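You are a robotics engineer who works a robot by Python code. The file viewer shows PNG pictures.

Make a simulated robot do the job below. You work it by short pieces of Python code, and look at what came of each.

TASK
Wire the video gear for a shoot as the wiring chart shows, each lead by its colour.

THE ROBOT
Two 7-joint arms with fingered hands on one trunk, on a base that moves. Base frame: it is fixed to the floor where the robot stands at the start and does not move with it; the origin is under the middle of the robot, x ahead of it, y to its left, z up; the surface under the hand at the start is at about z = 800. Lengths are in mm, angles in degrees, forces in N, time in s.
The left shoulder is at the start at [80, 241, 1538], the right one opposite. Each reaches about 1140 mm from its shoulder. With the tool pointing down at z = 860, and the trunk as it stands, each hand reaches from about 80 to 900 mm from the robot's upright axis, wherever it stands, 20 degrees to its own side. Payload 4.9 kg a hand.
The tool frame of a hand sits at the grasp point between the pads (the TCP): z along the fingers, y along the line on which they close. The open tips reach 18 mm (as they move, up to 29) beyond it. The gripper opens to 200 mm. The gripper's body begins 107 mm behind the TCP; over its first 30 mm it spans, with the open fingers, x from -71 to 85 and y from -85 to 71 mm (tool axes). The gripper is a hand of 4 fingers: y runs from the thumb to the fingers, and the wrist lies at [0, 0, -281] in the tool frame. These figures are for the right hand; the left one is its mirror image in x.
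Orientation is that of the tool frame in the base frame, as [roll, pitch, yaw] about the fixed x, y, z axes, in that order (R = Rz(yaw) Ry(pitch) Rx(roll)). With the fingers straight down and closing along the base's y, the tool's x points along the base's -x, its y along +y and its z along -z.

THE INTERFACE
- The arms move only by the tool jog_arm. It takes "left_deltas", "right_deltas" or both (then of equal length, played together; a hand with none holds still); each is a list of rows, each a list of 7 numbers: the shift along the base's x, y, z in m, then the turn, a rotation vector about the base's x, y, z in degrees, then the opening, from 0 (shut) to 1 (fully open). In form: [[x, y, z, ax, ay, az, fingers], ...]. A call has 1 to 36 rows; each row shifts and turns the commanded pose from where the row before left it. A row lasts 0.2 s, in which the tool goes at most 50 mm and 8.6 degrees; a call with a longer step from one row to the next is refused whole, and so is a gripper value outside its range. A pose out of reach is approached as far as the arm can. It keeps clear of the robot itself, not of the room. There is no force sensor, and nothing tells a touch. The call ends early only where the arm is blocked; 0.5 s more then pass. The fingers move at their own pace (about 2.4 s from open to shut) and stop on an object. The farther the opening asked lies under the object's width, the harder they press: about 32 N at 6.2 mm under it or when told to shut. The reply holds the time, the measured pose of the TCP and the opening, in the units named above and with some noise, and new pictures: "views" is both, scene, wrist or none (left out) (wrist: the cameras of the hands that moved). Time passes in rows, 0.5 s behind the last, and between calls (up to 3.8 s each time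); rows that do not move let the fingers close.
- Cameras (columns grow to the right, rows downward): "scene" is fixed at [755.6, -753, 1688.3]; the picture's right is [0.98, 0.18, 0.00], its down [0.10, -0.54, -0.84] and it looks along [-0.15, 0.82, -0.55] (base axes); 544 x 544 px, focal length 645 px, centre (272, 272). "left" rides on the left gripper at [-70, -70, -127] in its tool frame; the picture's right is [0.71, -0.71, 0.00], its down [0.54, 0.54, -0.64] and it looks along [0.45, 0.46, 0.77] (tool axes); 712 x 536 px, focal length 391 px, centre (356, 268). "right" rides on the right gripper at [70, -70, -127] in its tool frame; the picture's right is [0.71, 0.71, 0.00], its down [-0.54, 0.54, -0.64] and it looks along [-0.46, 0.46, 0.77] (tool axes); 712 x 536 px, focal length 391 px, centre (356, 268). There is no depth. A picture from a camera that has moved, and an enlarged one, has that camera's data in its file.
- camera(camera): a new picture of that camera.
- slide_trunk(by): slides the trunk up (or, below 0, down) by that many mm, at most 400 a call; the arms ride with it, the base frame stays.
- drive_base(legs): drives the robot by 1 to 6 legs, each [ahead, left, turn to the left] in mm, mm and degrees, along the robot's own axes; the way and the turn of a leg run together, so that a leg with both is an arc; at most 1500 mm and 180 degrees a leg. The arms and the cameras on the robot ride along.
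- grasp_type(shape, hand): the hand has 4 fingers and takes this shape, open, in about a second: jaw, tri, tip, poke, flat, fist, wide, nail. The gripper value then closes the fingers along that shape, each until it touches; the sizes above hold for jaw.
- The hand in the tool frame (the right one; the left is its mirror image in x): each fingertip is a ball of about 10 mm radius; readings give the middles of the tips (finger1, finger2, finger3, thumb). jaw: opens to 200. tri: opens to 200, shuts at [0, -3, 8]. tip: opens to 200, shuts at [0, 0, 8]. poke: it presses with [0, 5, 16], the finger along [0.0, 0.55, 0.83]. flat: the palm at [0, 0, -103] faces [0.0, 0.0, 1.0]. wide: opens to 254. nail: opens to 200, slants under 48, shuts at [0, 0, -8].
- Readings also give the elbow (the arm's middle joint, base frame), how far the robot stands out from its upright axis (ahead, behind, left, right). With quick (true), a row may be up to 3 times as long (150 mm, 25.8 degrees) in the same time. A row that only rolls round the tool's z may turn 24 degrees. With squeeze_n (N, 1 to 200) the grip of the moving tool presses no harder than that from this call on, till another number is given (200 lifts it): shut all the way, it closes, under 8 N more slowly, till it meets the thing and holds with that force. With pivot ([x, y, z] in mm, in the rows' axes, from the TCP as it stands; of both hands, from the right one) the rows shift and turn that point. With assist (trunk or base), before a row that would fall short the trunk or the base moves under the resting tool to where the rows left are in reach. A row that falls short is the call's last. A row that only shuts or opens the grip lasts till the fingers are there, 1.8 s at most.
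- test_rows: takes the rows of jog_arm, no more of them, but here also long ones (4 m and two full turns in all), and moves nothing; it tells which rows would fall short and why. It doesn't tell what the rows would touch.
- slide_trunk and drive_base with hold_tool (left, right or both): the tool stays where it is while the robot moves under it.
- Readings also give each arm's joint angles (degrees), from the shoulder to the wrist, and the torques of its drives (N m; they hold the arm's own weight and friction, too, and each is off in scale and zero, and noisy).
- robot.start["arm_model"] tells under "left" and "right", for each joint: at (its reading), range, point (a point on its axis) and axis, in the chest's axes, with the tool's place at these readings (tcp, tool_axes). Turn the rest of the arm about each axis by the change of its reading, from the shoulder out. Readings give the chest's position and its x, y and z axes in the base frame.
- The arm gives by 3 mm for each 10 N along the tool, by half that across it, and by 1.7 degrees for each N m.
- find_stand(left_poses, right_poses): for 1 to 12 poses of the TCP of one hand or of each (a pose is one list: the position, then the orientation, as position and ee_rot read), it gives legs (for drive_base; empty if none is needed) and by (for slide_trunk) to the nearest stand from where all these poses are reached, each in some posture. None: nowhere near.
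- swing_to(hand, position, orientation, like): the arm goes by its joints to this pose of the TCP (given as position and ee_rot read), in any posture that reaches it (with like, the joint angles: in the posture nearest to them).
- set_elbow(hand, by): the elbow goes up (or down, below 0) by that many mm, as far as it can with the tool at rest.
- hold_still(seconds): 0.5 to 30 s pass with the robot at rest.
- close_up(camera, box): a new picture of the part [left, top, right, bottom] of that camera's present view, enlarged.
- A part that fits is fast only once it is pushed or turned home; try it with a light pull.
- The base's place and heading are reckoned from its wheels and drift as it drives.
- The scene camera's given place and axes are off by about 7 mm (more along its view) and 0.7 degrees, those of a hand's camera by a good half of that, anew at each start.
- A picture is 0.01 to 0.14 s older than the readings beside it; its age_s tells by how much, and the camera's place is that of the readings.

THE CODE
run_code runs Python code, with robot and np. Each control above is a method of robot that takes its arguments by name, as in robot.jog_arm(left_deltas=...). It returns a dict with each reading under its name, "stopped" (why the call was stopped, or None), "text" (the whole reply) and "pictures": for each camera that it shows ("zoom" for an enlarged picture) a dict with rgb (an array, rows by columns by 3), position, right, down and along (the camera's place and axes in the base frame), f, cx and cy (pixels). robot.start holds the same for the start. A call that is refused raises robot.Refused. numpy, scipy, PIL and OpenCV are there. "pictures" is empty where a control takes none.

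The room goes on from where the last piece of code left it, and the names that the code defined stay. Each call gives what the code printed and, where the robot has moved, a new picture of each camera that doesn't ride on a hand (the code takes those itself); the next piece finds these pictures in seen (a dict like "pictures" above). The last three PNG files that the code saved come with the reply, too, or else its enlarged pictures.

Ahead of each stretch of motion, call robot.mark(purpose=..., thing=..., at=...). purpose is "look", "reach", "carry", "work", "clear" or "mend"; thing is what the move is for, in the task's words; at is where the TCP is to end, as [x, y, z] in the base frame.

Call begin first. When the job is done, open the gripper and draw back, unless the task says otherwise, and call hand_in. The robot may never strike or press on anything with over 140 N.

Request:
begin()

```text
The code runs in /workdir/runs/start0.
time_s: 0.0
left_position: [521.2, 459.8, 1132.3]
left_ee_rot: [-179.9, -0.1, -179.9]
left_finger_gap: 199.8
left_shape: jaw
left_fingertips: [[-109.3, -0.2, 8.3], [-0.7, 110.0, 8.4], [110.0, -0.1, 7.9], [1.2, -110.2, 8.1]]
left_joint angles: [-95.3, -50.3, 99.5, 120.2, 57.1, -115.4, 114.4]
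left_joint torques: [-0.94, -23.85, 8.79, 8.02, 0.31, 0.24, 0.12]
left_elbow: [150.6, 583.3, 1258.5]
right_position: [588.7, 3.4, 1215.0]
right_ee_rot: [-179.9, -0.1, 179.9]
right_finger_gap: 199.6
right_shape: jaw
right_fingertips: [[109.9, 0.2, 7.8], [-0.3, 108.5, 8.5], [-108.0, -0.3, 7.8], [0.8, -110.2, 7.6]]
right_joint angles: [23.1, 61.3, -71.4, 110.5, 66.9, -115.4, -12.7]
right_joint torques: [0.56, 30.59, 9.87, 7.92, 0.11, 0.06, 0.04]
right_elbow: [462.2, -362.3, 1336.7]
trunk travel left (down, up): [-556.0, 284.0]
robot x, y, heading: [1.6, -2.1, 0.1]
stands out: [708.0, 300.0, 677.0, 440.0]
chest position: [6.0, 2.8, 1538.6]
chest axes: [[1.0, 0.0, -0.004], [0.0, 1.0, -0.0016], [0.004, 0.0016, 1.0]]
at 0 s; pictures: scene
```

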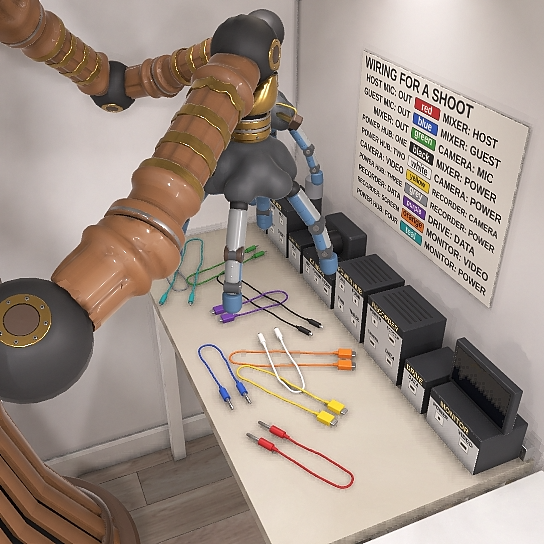

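```python
from PIL import Image
import json
def save(p,name):
    Image.fromarray(np.asarray(p['rgb']).astype(np.uint8)).save(name)
print(robot.start.keys())
print(robot.start['arm_model'])
r=robot.close_up(camera='scene',box=[350,40,540,310]); save(r['pictures']['zoom'],'a.png')
print({k:v for k,v in r['pictures']['zoom'].items() if k!='rgb'}, r['pictures']['zoom']['rgb'].shape)
l=robot.camera(camera='left'); save(l['pictures']['left'],'b.png')
rr=robot.camera(camera='right'); save(rr['pictures']['right'],'c.png')
print(l['text'])
print({k:v for k,v in l['pictures']['left'].items() if k!='rgb'})
print({k:v for k,v in rr['pictures']['right'].items() if k!='rgb'})
```

```text
dict_keys(['stopped', 'text', 'time_s', 'left_position', 'left_ee_rot', 'left_finger_gap', 'left_shape', 'left_fingertips', 'left_joint angles', 'left_joint torques', 'left_elbow', 'right_position', 'right_ee_rot', 'right_finger_gap', 'right_shape', 'right_fingertips', 'right_joint angles', 'right_joint torques', 'right_elbow', 'trunk travel left (down, up)', 'robot x, y, heading', 'stands out', 'chest position', 'chest axes', 'pictures', 'arm_model'])
{'left': {'at': [-95.33, -50.31, 99.52, 120.16, 57.13, -115.38, 114.38], 'range': [[-107.0, 107.0], [-66.0, 124.0], [-147.0, 147.0], [2.0, 147.0], [-164.0, 164.0], [-115.0, 115.0], [-172.0, 172.0]], 'point': [[73.5, 238.2, 111.1], [73.9, 238.4, 0.8], [83.8, 341.4, -84.6], [148.0, 582.1, -278.6], [279.6, 560.4, -241.5], [509.7, 455.5, -119.8], [510.2, 455.6, -189.8]], 'axis': [[-0.004, -0.0016, 1.0], [-0.9957, 0.0929, -0.0038], [-0.074, -0.7672, 0.6371], [0.1091, -0.6412, -0.7595], [-0.8199, 0.3739, -0.4335], [-0.4128, -0.9108, -0.0049], [-0.0069, -0.0022, 1.0]], 'slides': [False, False, False, False, False, False, False], 'tcp': [511.7, 456.1, -400.5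], 'tool_axes': [[-1.0, 0.0001, -0.0069], [0.0, 1.0, 0.0022], [0.0069, 0.0022, -1.0]]}, 'right': {'at': [23.09, 61.33, -71.4, 110.53, 66.92, -115.42, -12.69], 'range': [[-107.0, 107.0], [-66.0, 124.0], [-147.0, 147.0], [2.0, 147.0], [-164.0, 164.0], [-115.0, 115.0], [-172.0, 172.0]], 'point': [[73.5, -243.6, 110.4], [73.9, -243.5, 0.0], [182.4, -289.5, -64.0], [456.8, -363.4, -201.6], [521.4, -248.6, -158.9], [576.2, -1.6, -37.4], [576.7, -1.4, -107.4]], 'axis': [[0.004, 0.0016, -1.0], [-0.3922, -0.9199, -0.0031], [0.809, -0.3433, -0.4772], [0.2899, -0.4732, 0.8319], [0.1952, 0.8802, 0.4326], [0.9756, -0.2195, 0.0064], [0.007, 0.0022, -1.0]], 'slides': [False, False, False, False, False, False, False], 'tcp': [578.2, -1.0, -318.1], 'tool_axes': [[-1.0, -0.0001, -0.007], [-0.0001, 1.0, 0.0022], [0.007, 0.0022, -1.0]]}}
{'position': array([ 755.6, -753. , 1688.3]), 'right': array([0.9841, 0.1779, 0.    ]), 'down': array([ 0.0976, -0.5399, -0.8361]), 'along': array([-0.1487,  0.8227, -0.5486]), 'f': 1300.0, 'cx': -4.0, 'cy': 467.4, 'age_s': 0.114} (544, 544, 3)
taken
{'position': array([ 591.3,  390.2, 1258.4]), 'right': array([-0.7071, -0.7071,  0.0015]), 'down': array([-0.5406,  0.5422,  0.6432]), 'along': array([-0.4557,  0.4541, -0.7656]), 'f': 391.0, 'cx': 356.0, 'cy': 268.0, 'age_s': 0.048}
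{'position': array([ 519.8,  -66.6, 1341.1]), 'right': array([-7.072e-01,  7.071e-01, -2.000e-04]), 'down': array([0.5422, 0.5425, 0.6417]), 'along': array([ 0.4538,  0.4536, -0.767 ]), 'f': 391.0, 'cx': 356.0, 'cy': 268.0, 'age_s': 0.025}
at 0 s; pictures: a.png, b.png, c.png
```

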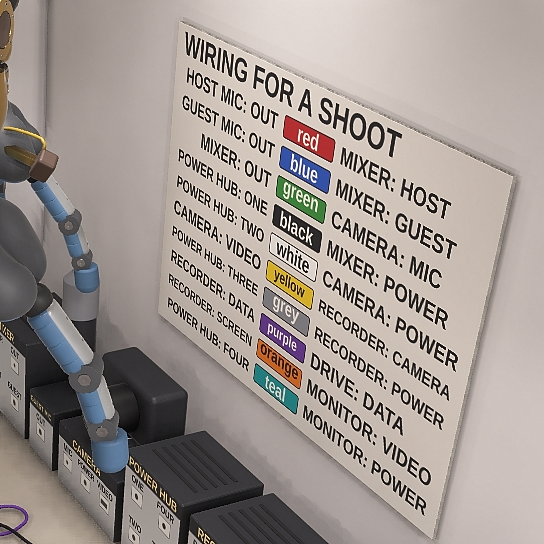

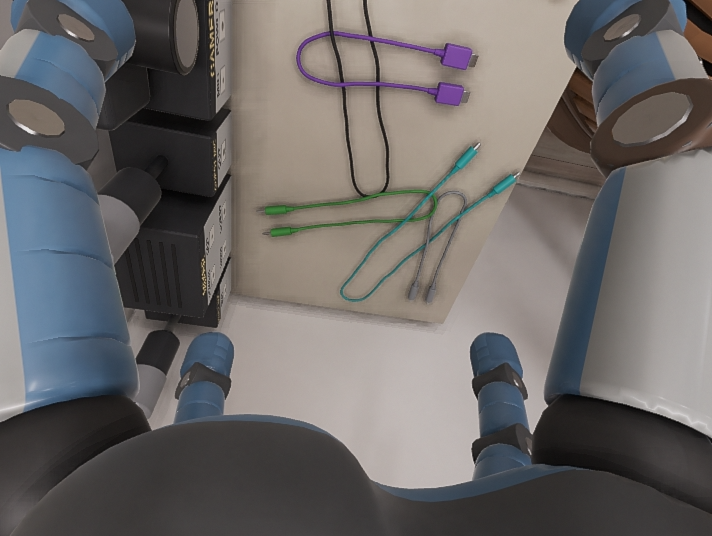

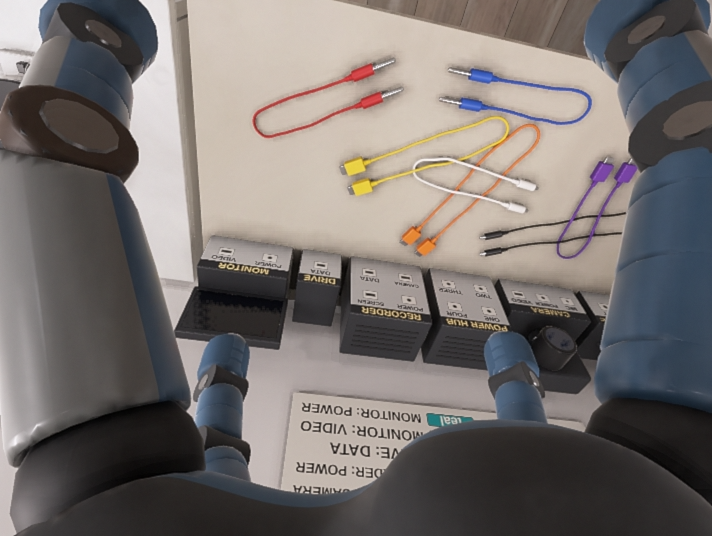

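```python
Z={}
def zoom(cam,box,name=None):
    r=robot.close_up(camera=cam,box=box); p=r['pictures']['zoom']
    if name: save(p,name); Z[name]=p
    return p
p=zoom('right',[190,215,440,365],'a.png'); print(p['rgb'].shape,p['f'],p['cx'],p['cy'])
p=zoom('right',[400,230,640,400],'b.png')
p=zoom('scene',[260,180,420,340],'c.png')
```

```text
(536, 712, 3) 1113.6 472.8 205.3
at 0 s; pictures: a.png, b.png, c.png
```

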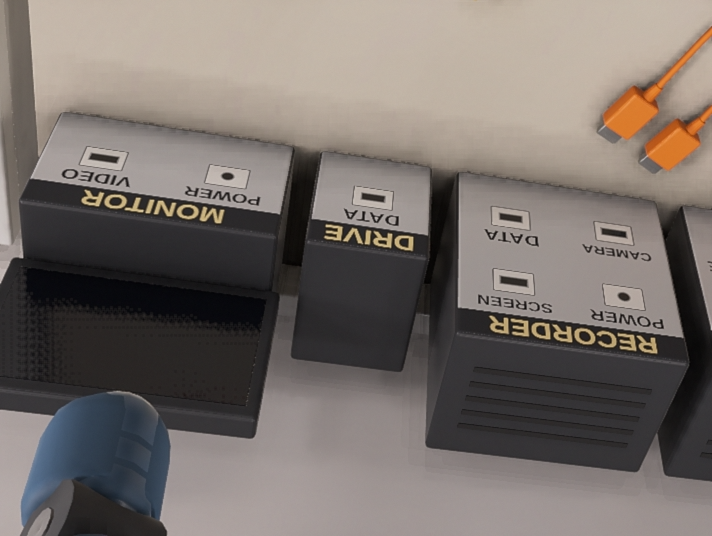

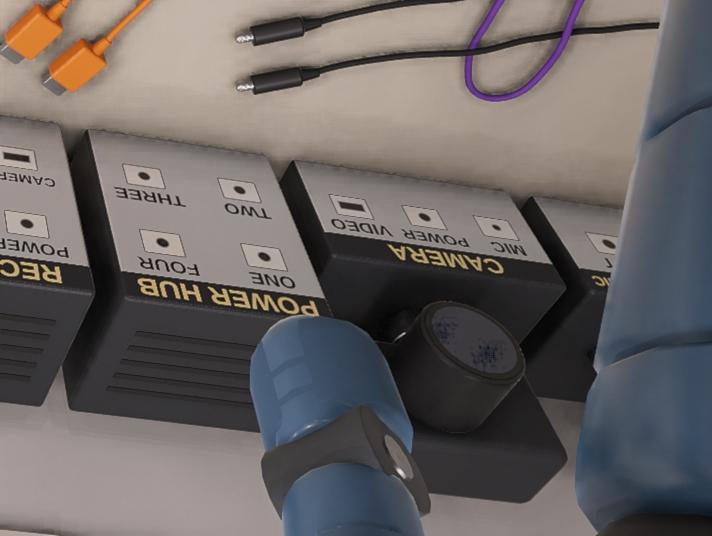

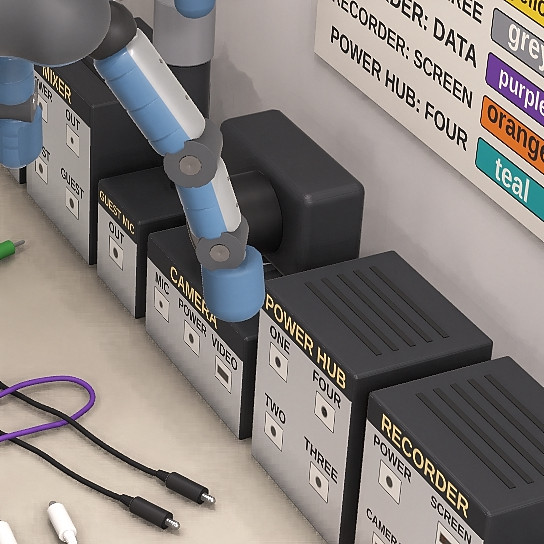

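```python
p=zoom('scene',[340,280,520,480],'d.png')
p=zoom('scene',[180,320,380,500],'e.png')
p=zoom('left',[110,0,300,340],'f.png')
```

```text
at 0 s; pictures: d.png, e.png, f.png
```

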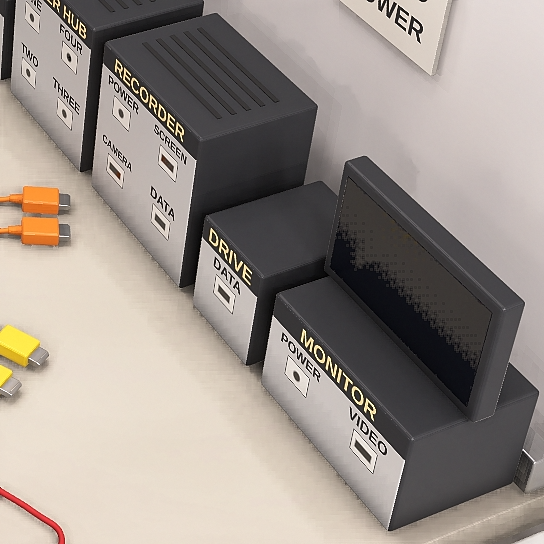

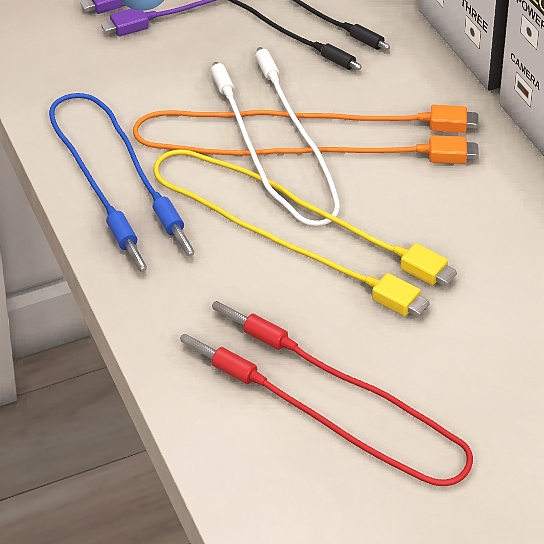

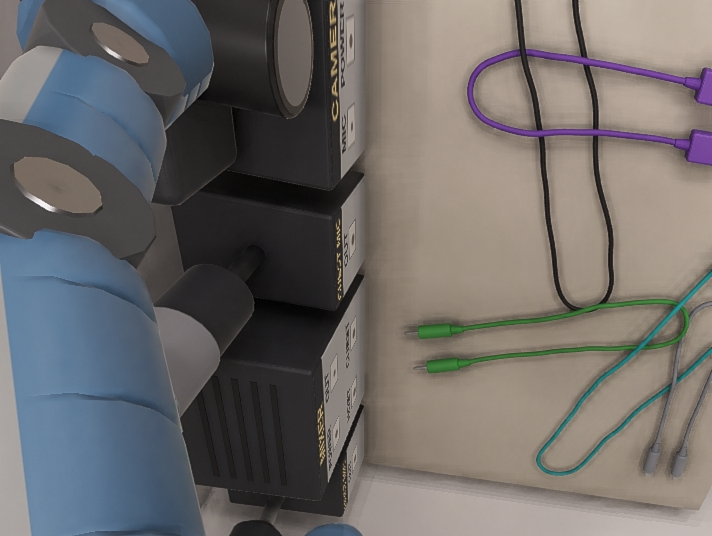

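```python
import cv2
from scipy.spatial.transform import Rotation as Rot
from scipy.optimize import least_squares
np.set_printoptions(precision=1,suppress=True,linewidth=160)
def ray(p,u,v):
    d=np.array(p['right'])*(u-p['cx'])/p['f']+np.array(p['down'])*(v-p['cy'])/p['f']+np.array(p['along'])
    return np.array(p['position'],float),d/np.linalg.norm(d)
def onz(p,u,v,z):
    o,d=ray(p,u,v); return o+d*(z-o[2])/d[2]
def proj(p,X):
    X=np.asarray(X,float)-np.array(p['position'])
    z=X@np.array(p['along'])
    return np.stack([p['cx']+p['f']*(X@np.array(p['right']))/z,p['cy']+p['f']*(X@np.array(p['down']))/z],-1)
def tri(obs):
    A=np.zeros((3,3));b=np.zeros(3)
    for p,u,v in obs:
        o,d=ray(p,u,v);M=np.eye(3)-np.outer(d,d);A+=M;b+=M@o
    X=np.linalg.solve(A,b)
    return X,[round(float(np.linalg.norm(np.cross(X-ray(p,u,v)[0],ray(p,u,v)[1]))),1) for p,u,v in obs]
a,b,c,d,e,f=[Z[k+'.png'] for k in 'abcdef']
ports0={'mon_video':[(a,103,158),(d,363,451)],'mon_power':[(a,227,176),(d,297,377)],'drive':[(a,373,198),(d,224,294)],
'rec_data':[(a,510,218),(d,161,223)],'rec_cam':[(a,613,233),(d,115,174)],'rec_screen':[(a,513,282),(d,168,162)],'rec_power':[(a,624,297),(d,121,112)],
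'hub3':[(b,143,176),(c,318,483)],'hub2':[(b,239,190),(c,274,432)],'hub4':[(b,163,243),(c,324,411)],'hub1':[(b,263,256),(c,278,361)],
'cam_video':[(b,351,206),(c,223,376)],'cam_power':[(b,424,217),(c,192,339)],'cam_mic':[(b,497,228),(c,162,305)],'guest':[(b,610,244),(c,117,253)]}
P0={}
for k,o in ports0.items():
    X,er=tri(o);P0[k]=X;print(k,X,er)
print('corner mon',tri([(a,62,113),(d,389,531)]))
print('corner rec',tri([(a,457,172),(d,181,287)]))
print('rec top',tri([(a,457,332),(d,197,140)]))
print('rec topback',tri([(a,426,446),(d,318,103)]))
```

```text
mon_video [944.9  57.7 831.3] [2.0, 2.0]
mon_power [906.4 116.7 829.6] [2.0, 2.0]
drive [858.7 188.4 829.4] [1.9, 1.9]
rec_data [813.2 258.6 827.2] [1.9, 1.9]
rec_cam [777.4 312.8 825.2] [2.5, 2.5]
rec_screen [812.2 257.7 885.3] [1.4, 1.4]
rec_power [776.  312.  884.4] [1.3, 1.3]
hub3 [732.9 377.2 827.1] [1.8, 1.8]
hub2 [699.9 430.1 824.7] [1.5, 1.5]
hub4 [732.5 378.3 882.8] [1.4, 1.4]
hub1 [698.9 427.3 883.1] [0.9, 0.9]
cam_video [659.3 492.  822.6] [1.7, 1.7]
cam_power [632.5 533.4 822.3] [1.2, 1.2]
cam_mic [605.3 578.1 819.4] [1.4, 1.4]
guest [561.4 648.1 815.9] [0.9, 0.9]
corner mon (array([965.6,  30.9, 792.2]), [2.3, 2.3])
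corner rec (array([831.8, 231.3, 791. ]), [1.3, 1.3])
rec top (array([828.5, 230. , 930.5]), [2.2, 2.2])
rec topback (array([911.9, 286.5, 930. ]), [0.8, 0.8])
at 0 s; pictures: none, as the robot has not moved
```

```python
pts=np.array(list(P0.values()))
u_,s_,vt=np.linalg.svd(pts[:,:2]-pts[:,:2].mean(0)); tdir=vt[0]*np.sign(vt[0][1]); ang=np.degrees(np.arctan2(tdir[1],tdir[0]))-90
print(ang)
def setframe(a):
    global ANG,N,T,U,TF
    ANG=a;N=np.array([np.cos(np.radians(a)),np.sin(np.radians(a)),0]);T=np.array([-N[1],N[0],0]);U=np.array([0,0,1.]);TF=np.stack([N,T,U],1)
setframe(ang)
for k,X in P0.items(): print(k,X@TF)
def tiles(cam,box,k):
    # sharp mosaic of enlarged pictures
    W,H=(544,544) if cam=='scene' else (712,536)
    out=[];w=W/k;h=H/k
    nx=int(np.ceil((box[2]-box[0])/w));ny=int(np.ceil((box[3]-box[1])/h))
    for i in range(nx):
        for j in range(ny):
            x0=min(box[0]+i*w,W-w);y0=min(box[1]+j*h,H-h)
            out.append(zoom(cam,[int(round(x0)),int(round(y0)),int(round(x0+w)),int(round(y0+h))]))
    return out
def ortho(ps,n0,n1,t0,t1,z,s=1.0,grid=50):
    nn=np.arange(n1,n0,-1/s);tt=np.arange(t1,t0,-1/s)
    G=nn[:,None,None]*N+tt[None,:,None]*T+z*U
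    img=np.zeros(G.shape[:2]+(3,),np.uint8)
    for p in ps:
        uv=proj(p,G).astype(np.float32);h,w=p['rgb'].shape[:2]
        ok=(uv[...,0]>=-0.5)&(uv[...,0]<=w+0.5)&(uv[...,1]>=-0.5)&(uv[...,1]<=h+0.5)&((G-p['position'])@p['along']>0)
        im=cv2.remap(np.ascontiguousarray(p['rgb']).astype(np.uint8),uv[...,0]-0.5,uv[...,1]-0.5,cv2.INTER_LINEAR,borderMode=cv2.BORDER_REPLICATE)
        img[ok]=im[ok]
    if grid:
        for n in np.arange(np.ceil(n0/grid)*grid,n1,grid):
            y=int((n1-n)*s);cv2.putText(img,str(int(n)),(0,y+4),0,0.4,(0,0,255),1)
            for t in np.arange(np.ceil(t0/grid)*grid,t1,grid):
                x=int((t1-t)*s);cv2.drawMarker(img,(x,y),(0,0,255),cv2.MARKER_CROSS,5,1)
        for t in np.arange(np.ceil(t0/grid)*grid,t1,grid):
            cv2.putText(img,str(int(t)),(int((t1-t)*s)-12,10),0,0.4,(0,0,255),1)
    return img
S0=tiles('scene',[140,180,544,544],4);R0=tiles('right',[178,0,712,402],4);L0=tiles('left',[100,0,600,402],4)
Image.fromarray(ortho(S0,350,950,-600,650,797)).save('a.png')
Image.fromarray(ortho(R0,350,950,-600,650,797)).save('b.png')
Image.fromarray(ortho(L0,350,950,-600,650,797)).save('c.png')
```

```text
33.14349406801858
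mon_video [ 822.7 -468.3  831.3]
mon_power [ 822.7 -397.8  829.6]
drive [ 822.  -311.8  829.4]
rec_data [ 822.3 -228.1  827.2]
rec_cam [ 821.9 -163.1  825.2]
rec_screen [ 820.9 -228.2  885.3]
rec_power [ 820.4 -163.   884.4]
hub3 [819.9 -84.9 827.1]
hub2 [821.2 -22.6 824.7]
hub4 [820.1 -83.7 882.8]
hub1 [818.8 -24.3 883.1]
cam_video [821.   51.5 822.6]
cam_power [821.2 100.8 822.3]
cam_mic [822.8 153.1 819.4]
guest [824.4 235.7 815.9]
at 0 s; pictures: a.png, b.png, c.png
```

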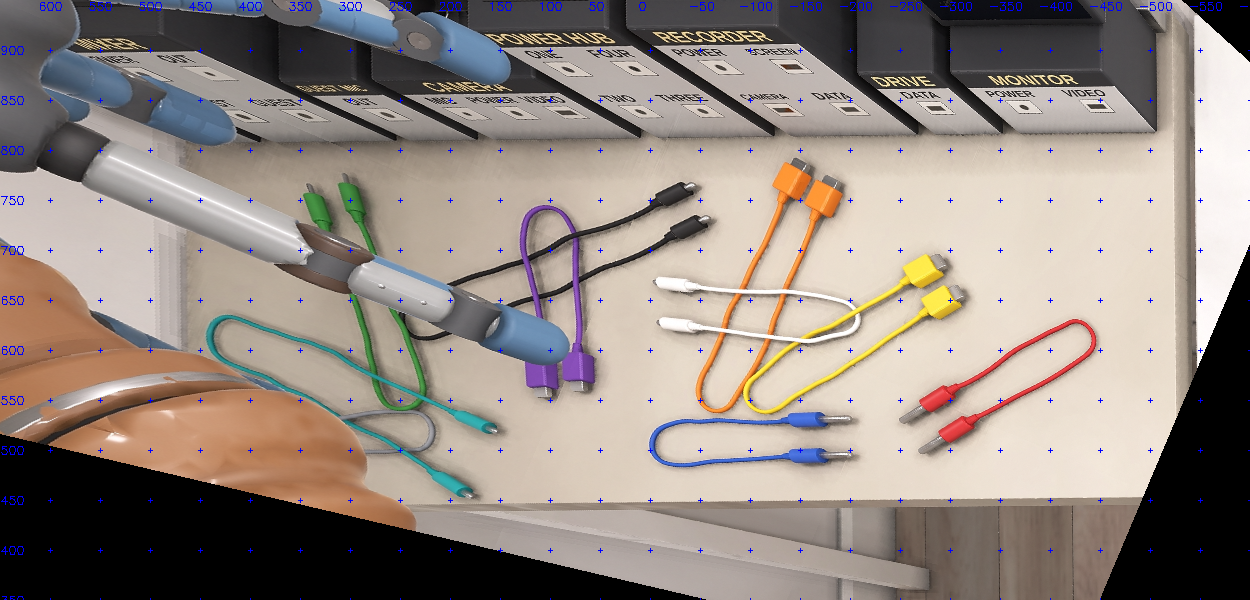

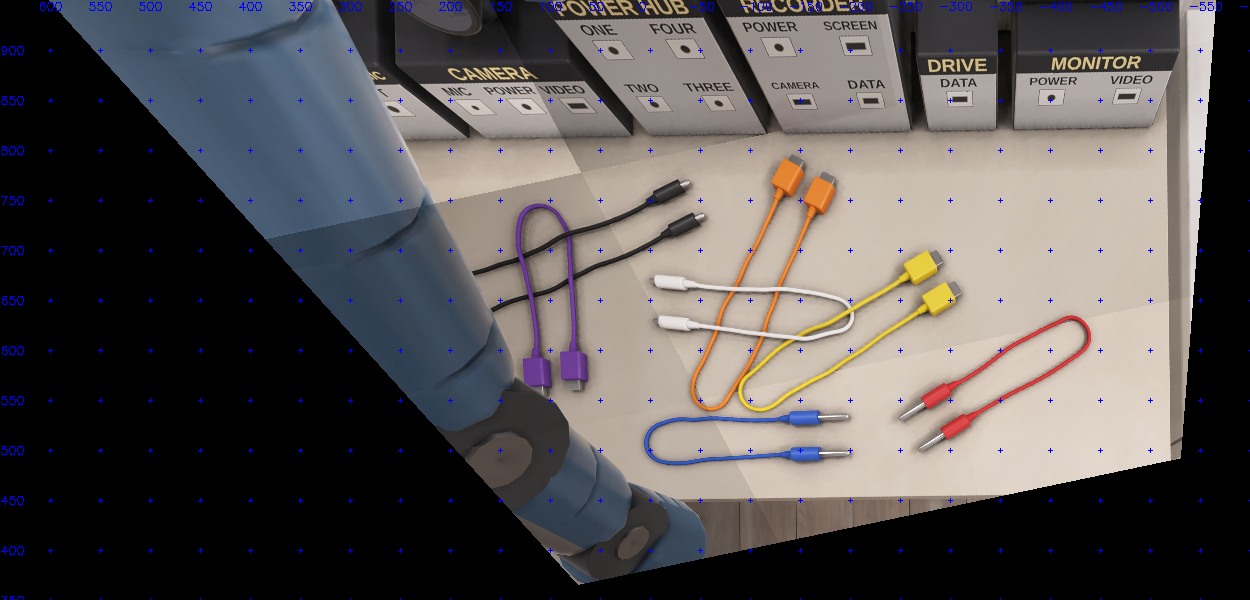

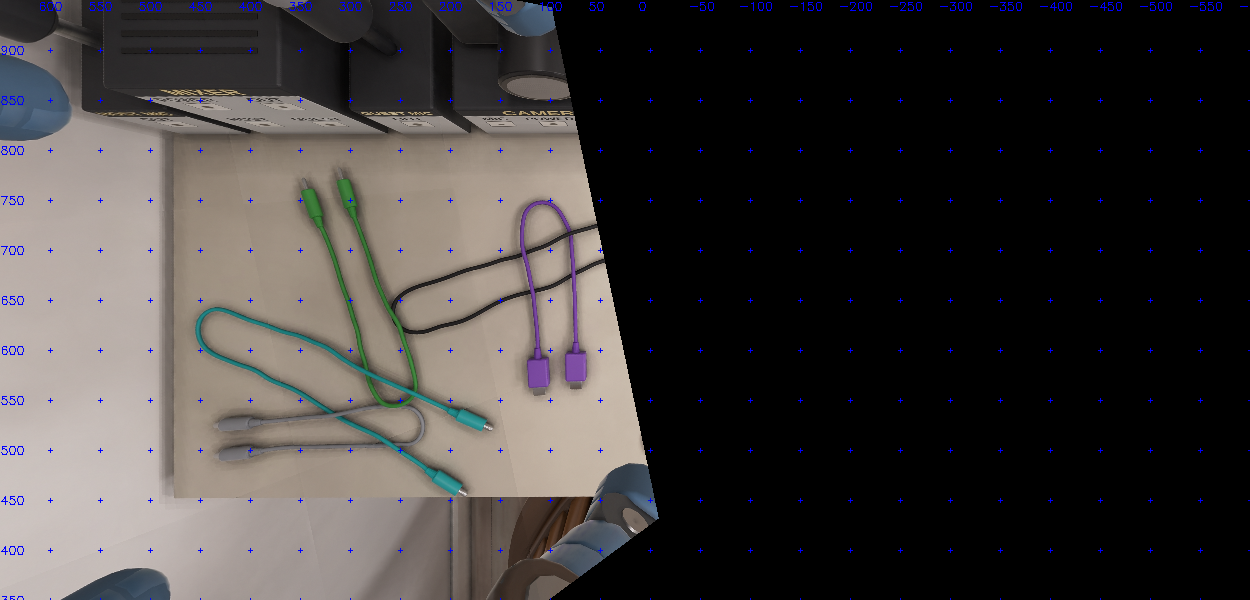

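```python
def W(n,t,z): return n*N+t*T+z*U
def zoom_at(cam,X,k=6,base=None):
    p=base if base is not None else robot.camera(camera=cam)['pictures'][cam]
    u,v=proj(p,X);Wd,H=(544,544) if cam=='scene' else (712,536)
    w=Wd/k;h=H/k
    x0=int(round(np.clip(u-w/2,0,Wd-w)));y0=int(round(np.clip(v-h/2,0,H-h)))
    return zoom(cam,[x0,y0,min(Wd,int(round(x0+w))),min(H,int(round(y0+h)))])
ims=[]
for cam,n,t in [('right',530,-285),('right',515,-165),('right',668,-285),('right',770,-155),('right',648,-22),('right',742,-30),('left',580,95),('left',755,322),('left',512,410),('left',500,190)]:
    p=zoom_at(cam,W(n,t,797))
    ims.append(ortho([p],n-50,n+50,t-50,t+50,797,s=3.2,grid=10 if 0 else 0))
Image.fromarray(np.vstack([np.hstack(ims[:5]),np.hstack(ims[5:])])).save('a.png')
ims=[zoom_at('scene',W(n,t,797))['rgb'] for n,t in [(668,-285),(770,-155),(580,95),(742,-30),(822,-228),(822,-440)]]
Image.fromarray(np.vstack([np.hstack(ims[:3]),np.hstack(ims[3:])]).astype(np.uint8)).save('b.png')
```

```text
at 0 s; pictures: a.png, b.png
```

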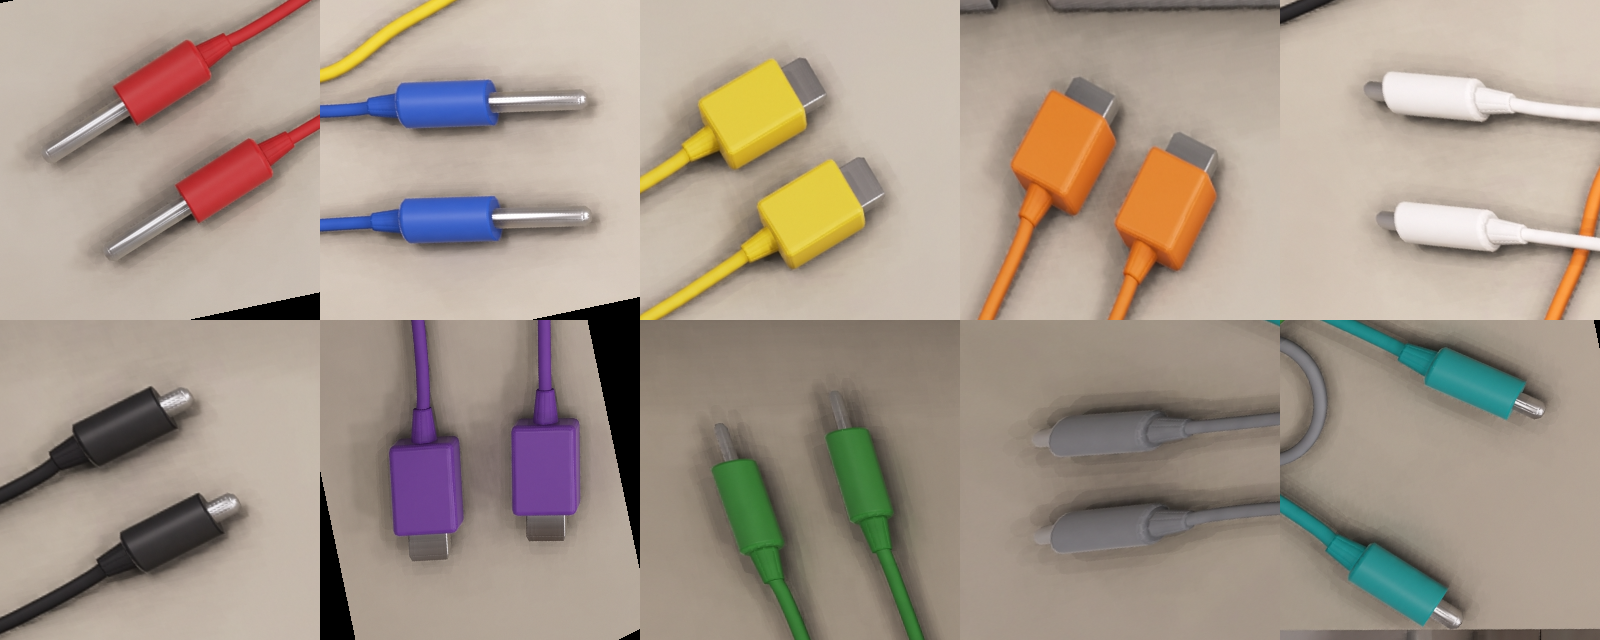

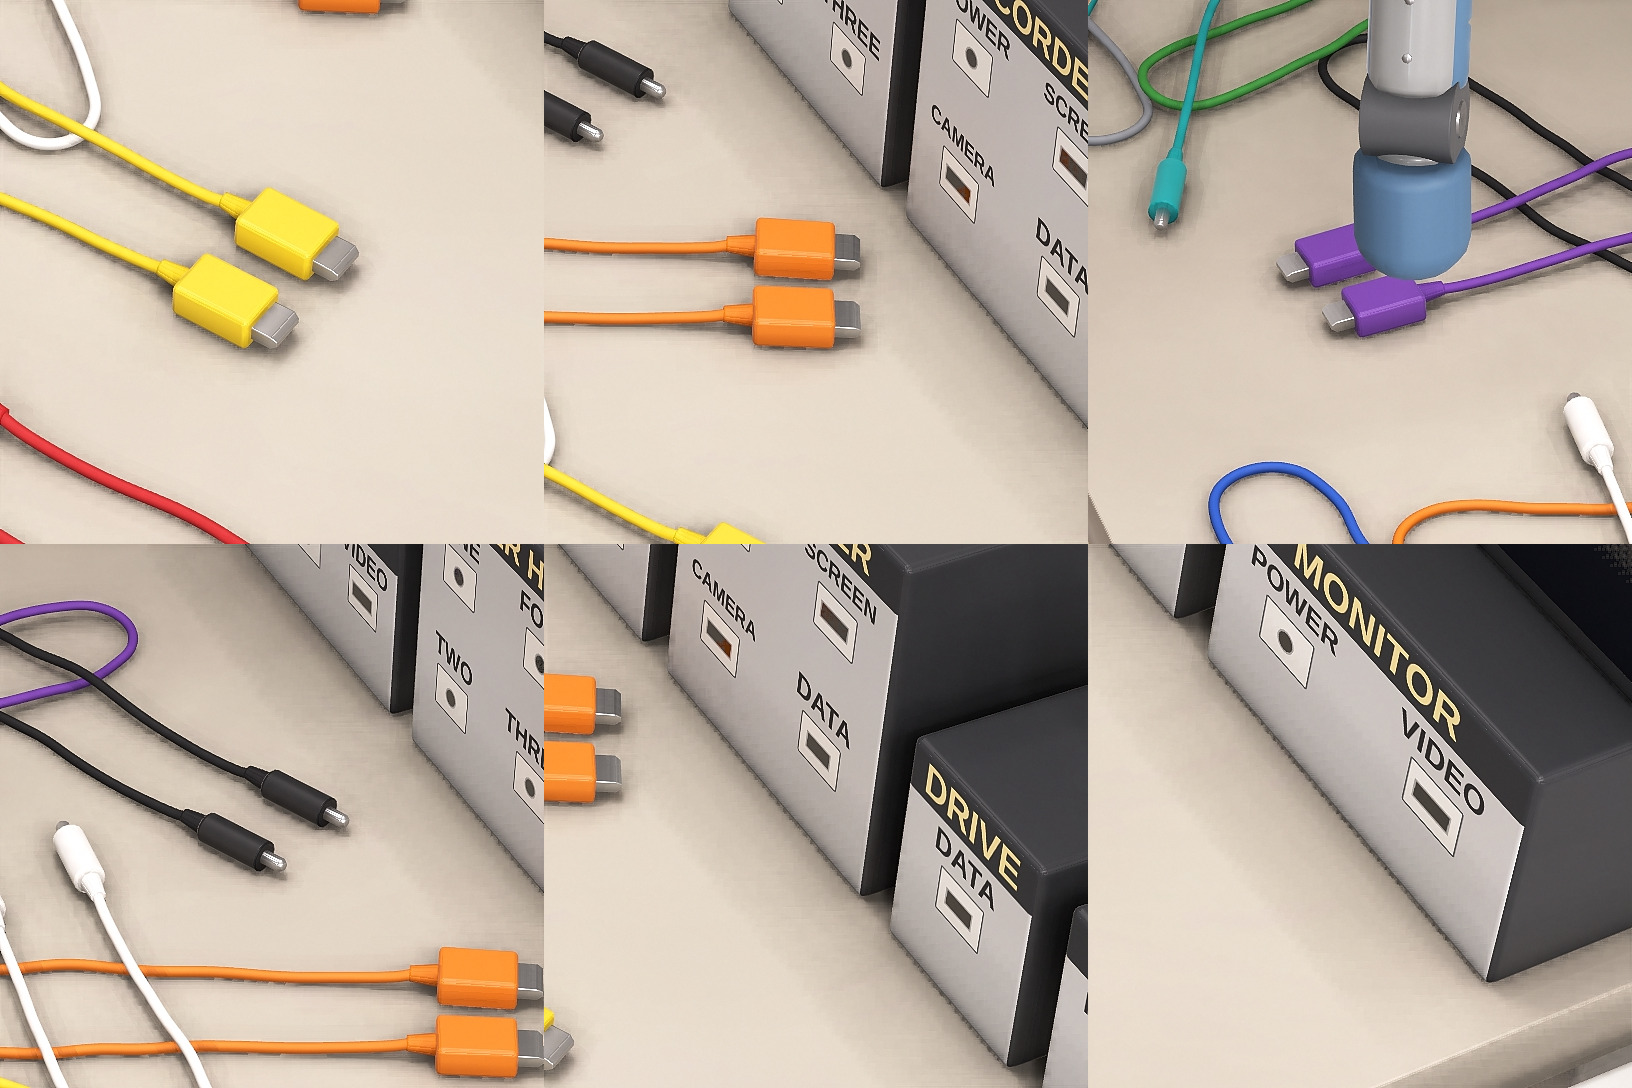

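```python
def Rm(rpy): return Rot.from_euler('xyz',rpy,degrees=True).as_matrix()
st=robot.start
def tipsW(r,h): return np.array(r[h+'_position'])+np.array(r[h+'_fingertips'])@Rm(r[h+'_ee_rot']).T
def drawball(img,p,X,rad,col=(255,0,0)):
    o=np.array(p['position']);d=X-o;L=np.linalg.norm(d);d/=L
    e1=np.cross(d,[0.3,0.5,0.8]);e1/=np.linalg.norm(e1);e2=np.cross(d,e1)
    a=np.linspace(0,2*np.pi,40)
    uv=proj(p,X+rad*(np.cos(a)[:,None]*e1+np.sin(a)[:,None]*e2))
    cv2.polylines(img,[np.round((uv-0.5)*16).astype(np.int32)],True,col,1,cv2.LINE_AA,4)
ims=[]
tw=tipsW(st,'right')
for i in [0,3]:
    p=zoom_at('scene',tw[i]+[0,0,15]);im=np.array(p['rgb']).astype(np.uint8).copy();drawball(im,p,tw[i],10);ims.append(im[:536])
p=zoom_at('right',tw[1]+[0,0,15],4);im=np.array(p['rgb']).astype(np.uint8).copy();drawball(im,p,tw[1],10);ims.append(im)
Image.fromarray(np.hstack(ims)).save('a.png')
p=zoom('scene',[170,60,400,320],'b.png')
p=zoom('scene',[0,0,544,544],'c.png')
```

```text
at 0 s; pictures: a.png, b.png, c.png
```

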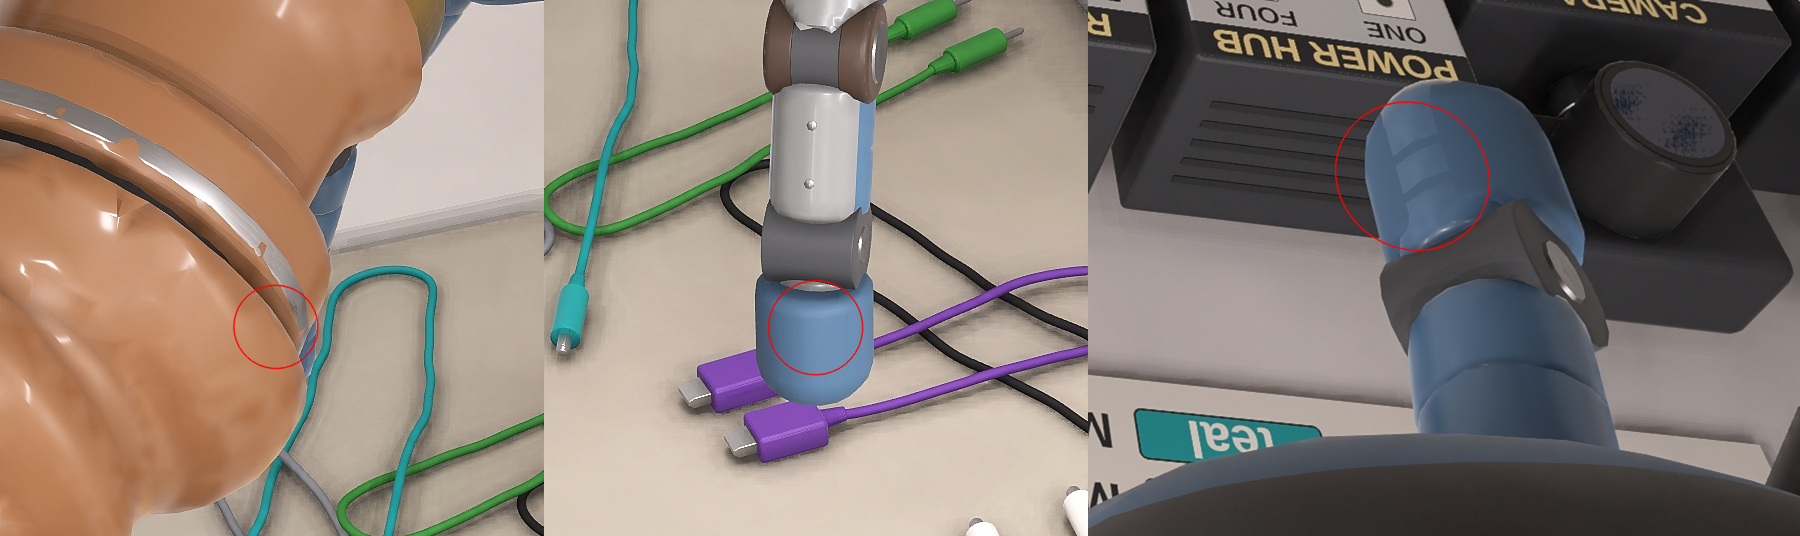

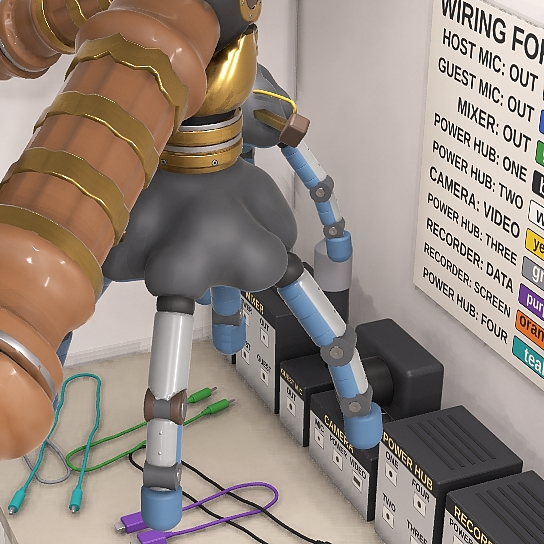

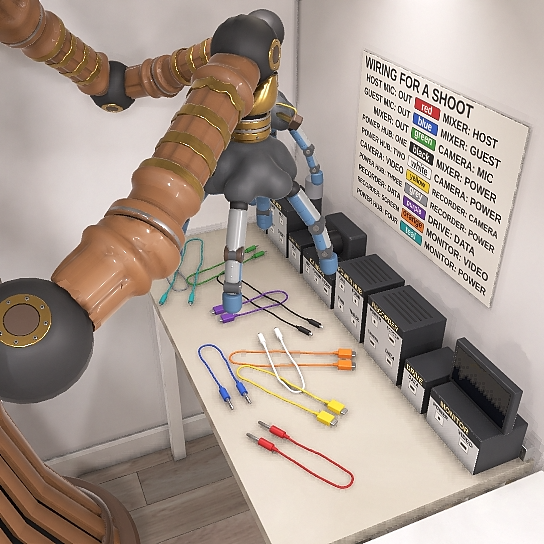

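```python
import time
t0=time.time()
np.set_printoptions(precision=4)
for i in range(6):
    r=robot.camera(camera='right');p=r['pictures']['right'];print(p['position'],p['along'],p['right'],p['age_s'])
print(r.keys(),time.time()-t0)
np.set_printoptions(precision=1)
AM=robot.start['arm_model']
def fk(h,q,full=False):
    m=AM[h];R=np.eye(3);t=np.zeros(3);P=[];A=[]
    for i in range(7):
        a=np.array(m['axis'][i]);a=a/np.linalg.norm(a);p=np.array(m['point'][i])
        P.append(R@p+t);A.append(R@a)
        Ri=Rot.from_rotvec(a*np.radians(q[i]-m['at'][i])).as_matrix()
        t=R@(p-Ri@p)+t;R=R@Ri
    X=R@np.array(m['tcp'])+t;Rt=R@np.array(m['tool_axes']).T
    return (X,Rt,np.array(P),np.array(A)) if full else (X,Rt)
for h in ['left','right']:
    X,R,P,A=fk(h,AM[h]['at'],True);print(X,np.linalg.norm(P[3]-P[1]),np.linalg.norm(P[5]-P[3]))
    X,R,P,A=fk(h,[0,0,0,0,0,0,0],True);print(X,R,P,A,sep='\n')
r=robot.test_rows(right_deltas=[[0,0,0.01,0,0,0,1]]);print(r)
```

```text
[ 519.8  -66.6 1341.1] [ 0.4538  0.4536 -0.767 ] [-0.7072  0.7071 -0.0002] 0.025
[ 519.8  -66.6 1341.1] [ 0.4538  0.4536 -0.767 ] [-0.7072  0.7071 -0.0002] 0.025
[ 519.8  -66.6 1341.1] [ 0.4538  0.4536 -0.767 ] [-0.7072  0.7071 -0.0002] 0.025
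[ 519.8  -66.6 1341.1] [ 0.4538  0.4536 -0.767 ] [-0.7072  0.7071 -0.0002] 0.025
[ 519.8  -66.6 1341.1] [ 0.4538  0.4536 -0.767 ] [-0.7072  0.7071 -0.0002] 0.025
[ 519.8  -66.6 1341.1] [ 0.4538  0.4536 -0.767 ] [-0.7072  0.7071 -0.0002] 0.025
dict_keys(['stopped', 'text', 'taken', 'pictures']) 2.067763328552246
[ 511.7  456.1 -400.5] 449.0933755913129 414.8154891032879
[   78.4   239.9 -1139.8]
[[ 0.  1.  0.]
 [ 1. -0.  0.]
 [ 0.  0. -1.]]
[[  73.5  238.2  111.1]
 [  73.9  238.3    0.8]
 [  74.4  238.5 -133.4]
 [ 117.   239.  -446.2]
 [  76.1  239.1 -578.5]
 [  77.3  239.6 -859.1]
 [  77.6  239.7 -929.1]]
[[-0. -0.  1.]
 [ 0. -1. -0.]
 [-0. -0.  1.]
 [-0. -1. -0.]
 [-0. -0.  1.]
 [-0. -1. -0.]
 [-0. -0.  1.]]
[ 578.2   -1.  -318.1] 449.03338405958186 414.8701483597006
[   78.4  -241.6 -1140.6]
[[ 0.  1.  0.]
 [ 1. -0.  0.]
 [ 0.  0. -1.]]
[[  73.5 -243.6  110.4]
 [  73.9 -243.5    0. ]
 [  74.4 -243.2 -134.1]
 [ 117.  -242.8 -447. ]
 [  76.1 -242.5 -579.2]
 [  77.3 -242.  -859.9]
 [  77.6 -241.9 -929.9]]
[[ 0.  0. -1.]
 [-0. -1. -0.]
 [ 0.  0. -1.]
 [-0. -1. -0.]
 [ 0.  0. -1.]
 [-0. -1. -0.]
 [ 0.  0. -1.]]
{'stopped': None, 'text': 'every row is in reach\nright fingertips at the last pose, as now bent (base frame): [[478.0, 2.0, 1218.0], [587.0, 111.0, 1218.0], [696.0, 2.0, 1218.0], [587.0, -108.0, 1218.0]]', 'every row is in reach': '', 'right fingertips at the last pose, as now bent (base frame)': [[478.0, 2.0, 1218.0], [587.0, 111.0, 1218.0], [696.0, 2.0, 1218.0], [587.0, -108.0, 1218.0]], 'pictures': {}}
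at 0 s; pictures: scene
```

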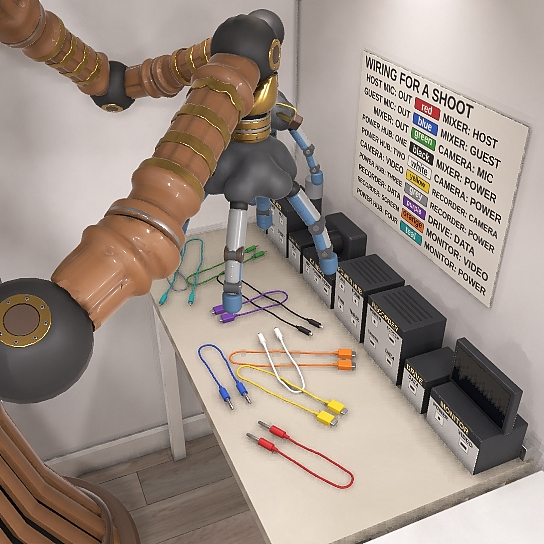

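```python
CH0=np.array(robot.start['chest position']);CA0=np.array(robot.start['chest axes']).T
def head(psi): return np.cos(np.radians(psi))*N+np.sin(np.radians(psi))*T
def Rgrasp(h,psi,th,cam):
    a=head(psi);t=np.radians(th);z=np.sin(t)*a-np.cos(t)*U;p=np.cos(t)*a+np.sin(t)*U;q=np.cross(U,a)
    c={'L':q,'R':-q,'T':p}[cam]
    ct=np.array([1,-1,0])/2**.5 if h=='right' else np.array([-1,-1,0])/2**.5
    zt=np.array([0,0,1.])
    return np.stack([c,np.cross(z,c),z],1)@np.stack([ct,np.cross(zt,ct),zt],1).T
def fkw(h,q,ch=None,full=False):
    ch=CH0 if ch is None else ch
    X,R,P,A=fk(h,q,True)
    return (CA0@X+ch,CA0@R,P@CA0.T+ch,A@CA0.T) if full else (CA0@X+ch,CA0@R)
def ik(h,X,R,q0,ch=None,it=60,k=0.0):
    q=np.array(q0,float);rg=np.array(AM[h]['range'],float)
    for i in range(it):
        Xc,Rc,P,A=fkw(h,q,ch,True)
        e=np.r_[(X-Xc)/300,Rot.from_matrix(R@Rc.T).as_rotvec()]
        J=np.vstack([np.cross(A,Xc-P).T/300,A.T])
        if np.linalg.norm(e)<3e-4 and (k==0 or i>it-5):break
        e=e*min(1,0.4/max(np.linalg.norm(e),1e-9))
        act=np.ones(7)
        for _ in range(3):
            Ja=J*act;Jp=Ja.T@np.linalg.inv(Ja@Ja.T+1e-4*np.eye(6));dq=Jp@e
            if k and i<it-8:
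                s=(q-rg.mean(1))/(np.ptp(rg,axis=1)/2);dq=dq+act*((np.eye(7)-Jp@Ja)@(-k*s**5))
            qn=q+np.degrees(dq);bad=((qn<rg[:,0]-0.5)|(qn>rg[:,1]+0.5))&(act>0)
            if not bad.any():break
            act[bad]=0
        q=np.clip(qn,rg[:,0]-0.5,rg[:,1]+0.5)
    Xc,Rc=fkw(h,q,ch)
    return q,np.linalg.norm(X-Xc)+300*np.linalg.norm(Rot.from_matrix(R@Rc.T).as_rotvec())
def pathik(h,q0,X1,R1,ch=None,n=12,k=0.1):
    X0,R0=fkw(h,q0,ch);rv=Rot.from_matrix(R1@R0.T).as_rotvec();q=np.array(q0,float);worst=0
    for s in np.linspace(0,1,n+1)[1:]:
        q,e=ik(h,X0+s*(X1-X0),Rot.from_rotvec(rv*s).as_matrix()@R0,q,ch,it=16,k=k);worst=max(worst,e)
    return q,worst
for dz in [0,-150]:
  ch=CH0+[0,0,dz]
  for h,ts in [('left',[460,100,-228]),('right',[100,-163,-468])]:
    for cam in 'LR':
        for t in ts:
            q,e=pathik(h,AM[h]['at'],W(790,t,850),Rgrasp(h,0,62,cam),ch)
            print(dz,h,cam,t,q,round(e,1),fkw(h,q,ch,True)[2][3]@TF)
```

```text
0 left L 460 [-36.8  -7.1 102.7  78.1  63.2 -36.5 157.2] 0.0 [ 214.6  232.6 1096.1]
0 left L 100 [106.4 -27.6 -49.3  92.1  32.9 -23.3 162.7] 0.0 [ 176.   -26.6 1130. ]
0 left L -228 [102.8 -37.2 -66.9  75.5  25.3   5.8 166.2] 122.8 [ 145.2  -96.3 1172.6]
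0 left R 460 [-45.5 -40.1  65.1  78.   36.   -2.9  49.3] 0.0 [ 181.6  434.9 1185.4]
0 left R 100 [-39.1 -19.2  42.8  92.1 -41.3 -30.9 109.4] 0.0 [ 189.4  279.3 1106.4]
0 left R -228 [-67.3  27.5  86.6  67.9 -90.1 -24.2 115.6] 26.4 [ 201.7  -54.5 1143.2]
0 right L 100 [-54.6  48.9 -63.8  13.1 -34.8 -28.9 153.7] 37.5 [ 246.4  -83.  1258.4]
0 right L -163 [-28.8  27.7 -25.2  44.3 -42.9 -15.2 105.8] 0.0 [ 176.9 -246.  1160.1]
0 right L -468 [   3.6   54.4 -116.5   29.1   92.5   15.3   45.1] 0.0 [ 240.2 -426.4 1263.3]
0 right R 100 [ -54.6   53.9 -113.8   13.4    3.6  -31.3  -13. ] 35.1 [ 248.6  -81.2 1261.8]
0 right R -163 [-11.7  46.  -95.7  44.3 -31.7 -30.1 -26.5] 0.0 [ 247.2 -323.7 1225.3]
0 right R -468 [  3.3  41.4 -61.9  29.  -27.8   6.3 -68. ] 0.0 [ 206.7 -400.4 1216.3]
-150 left L 460 [ -8.3  12.3  93.8 100.9  40.2 -64.9 162.5] 0.0 [295.3 128.  951.2]
-150 left L 100 [102.6 -34.5 -47.  113.8  23.9 -36.1 169. ] 38.7 [ 146.3  -68.2 1004.4]
-150 left L -228 [-63.5  67.2 122.1  91.9  28.3  -7.9 129.8] 0.0 [ 186.8 -246.7 1195. ]
-150 left R 460 [-33.8 -37.6  72.7 100.9  41.2 -26.5  38.8] 0.0 [ 132.1  416.1 1027.1]
-150 left R 100 [-46.8 -26.1  49.1 114.5 -24.2 -48.9  96.1] 0.0 [199.4 333.7 975.3]
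-150 left R -228 [-70.2  16.6  68.4  91.9 -56.4 -48.4  92.2] 10.5 [203.3  10.7 964.6]
-150 right L 100 [-39.4  42.  -53.6  52.5 -26.3 -48.1 119.5] 0.0 [ 247.3 -177.3 1072.9]
-150 right L -163 [ -5.7  28.8 -55.4  74.4 -13.9 -38.2  88.3] 0.0 [ 160.6 -323.7 1008.2]
-150 right L -468 [ 19.1  35.2 -58.2  66.8  31.1 -25.5  43. ] 0.0 [ 131.7 -441.4 1035.7]
-150 right R 100 [ -33.9   61.6 -101.4   52.5   -0.3  -53.2  -33.1] 0.0 [ 324.4 -199.3 1169.2]
-150 right R -163 [   1.8   57.9 -104.2   74.4   -9.1  -45.   -44. ] 0.0 [ 264.3 -426.  1142.3]
-150 right R -468 [ 25.1  57.1 -99.3  66.8   3.6 -16.9 -70.2] 0.0 [ 165.6 -540.  1140.3]
at 0 s; pictures: none, as the robot has not moved
```

```python
R6=tiles('right',[380,100,640,280],6);L6=tiles('left',[280,0,530,320],6)
Image.fromarray(ortho(R6,510,710,-250,-10,794,s=4,grid=0)).save('a.png')
Image.fromarray(ortho(L6,470,770,40,400,794,s=3.5,grid=0)).save('b.png')
Image.fromarray(ortho(R6,600,770,30,200,794,s=4,grid=0)).save('c.png')
```

```text
at 0 s; pictures: a.png, b.png, c.png
```

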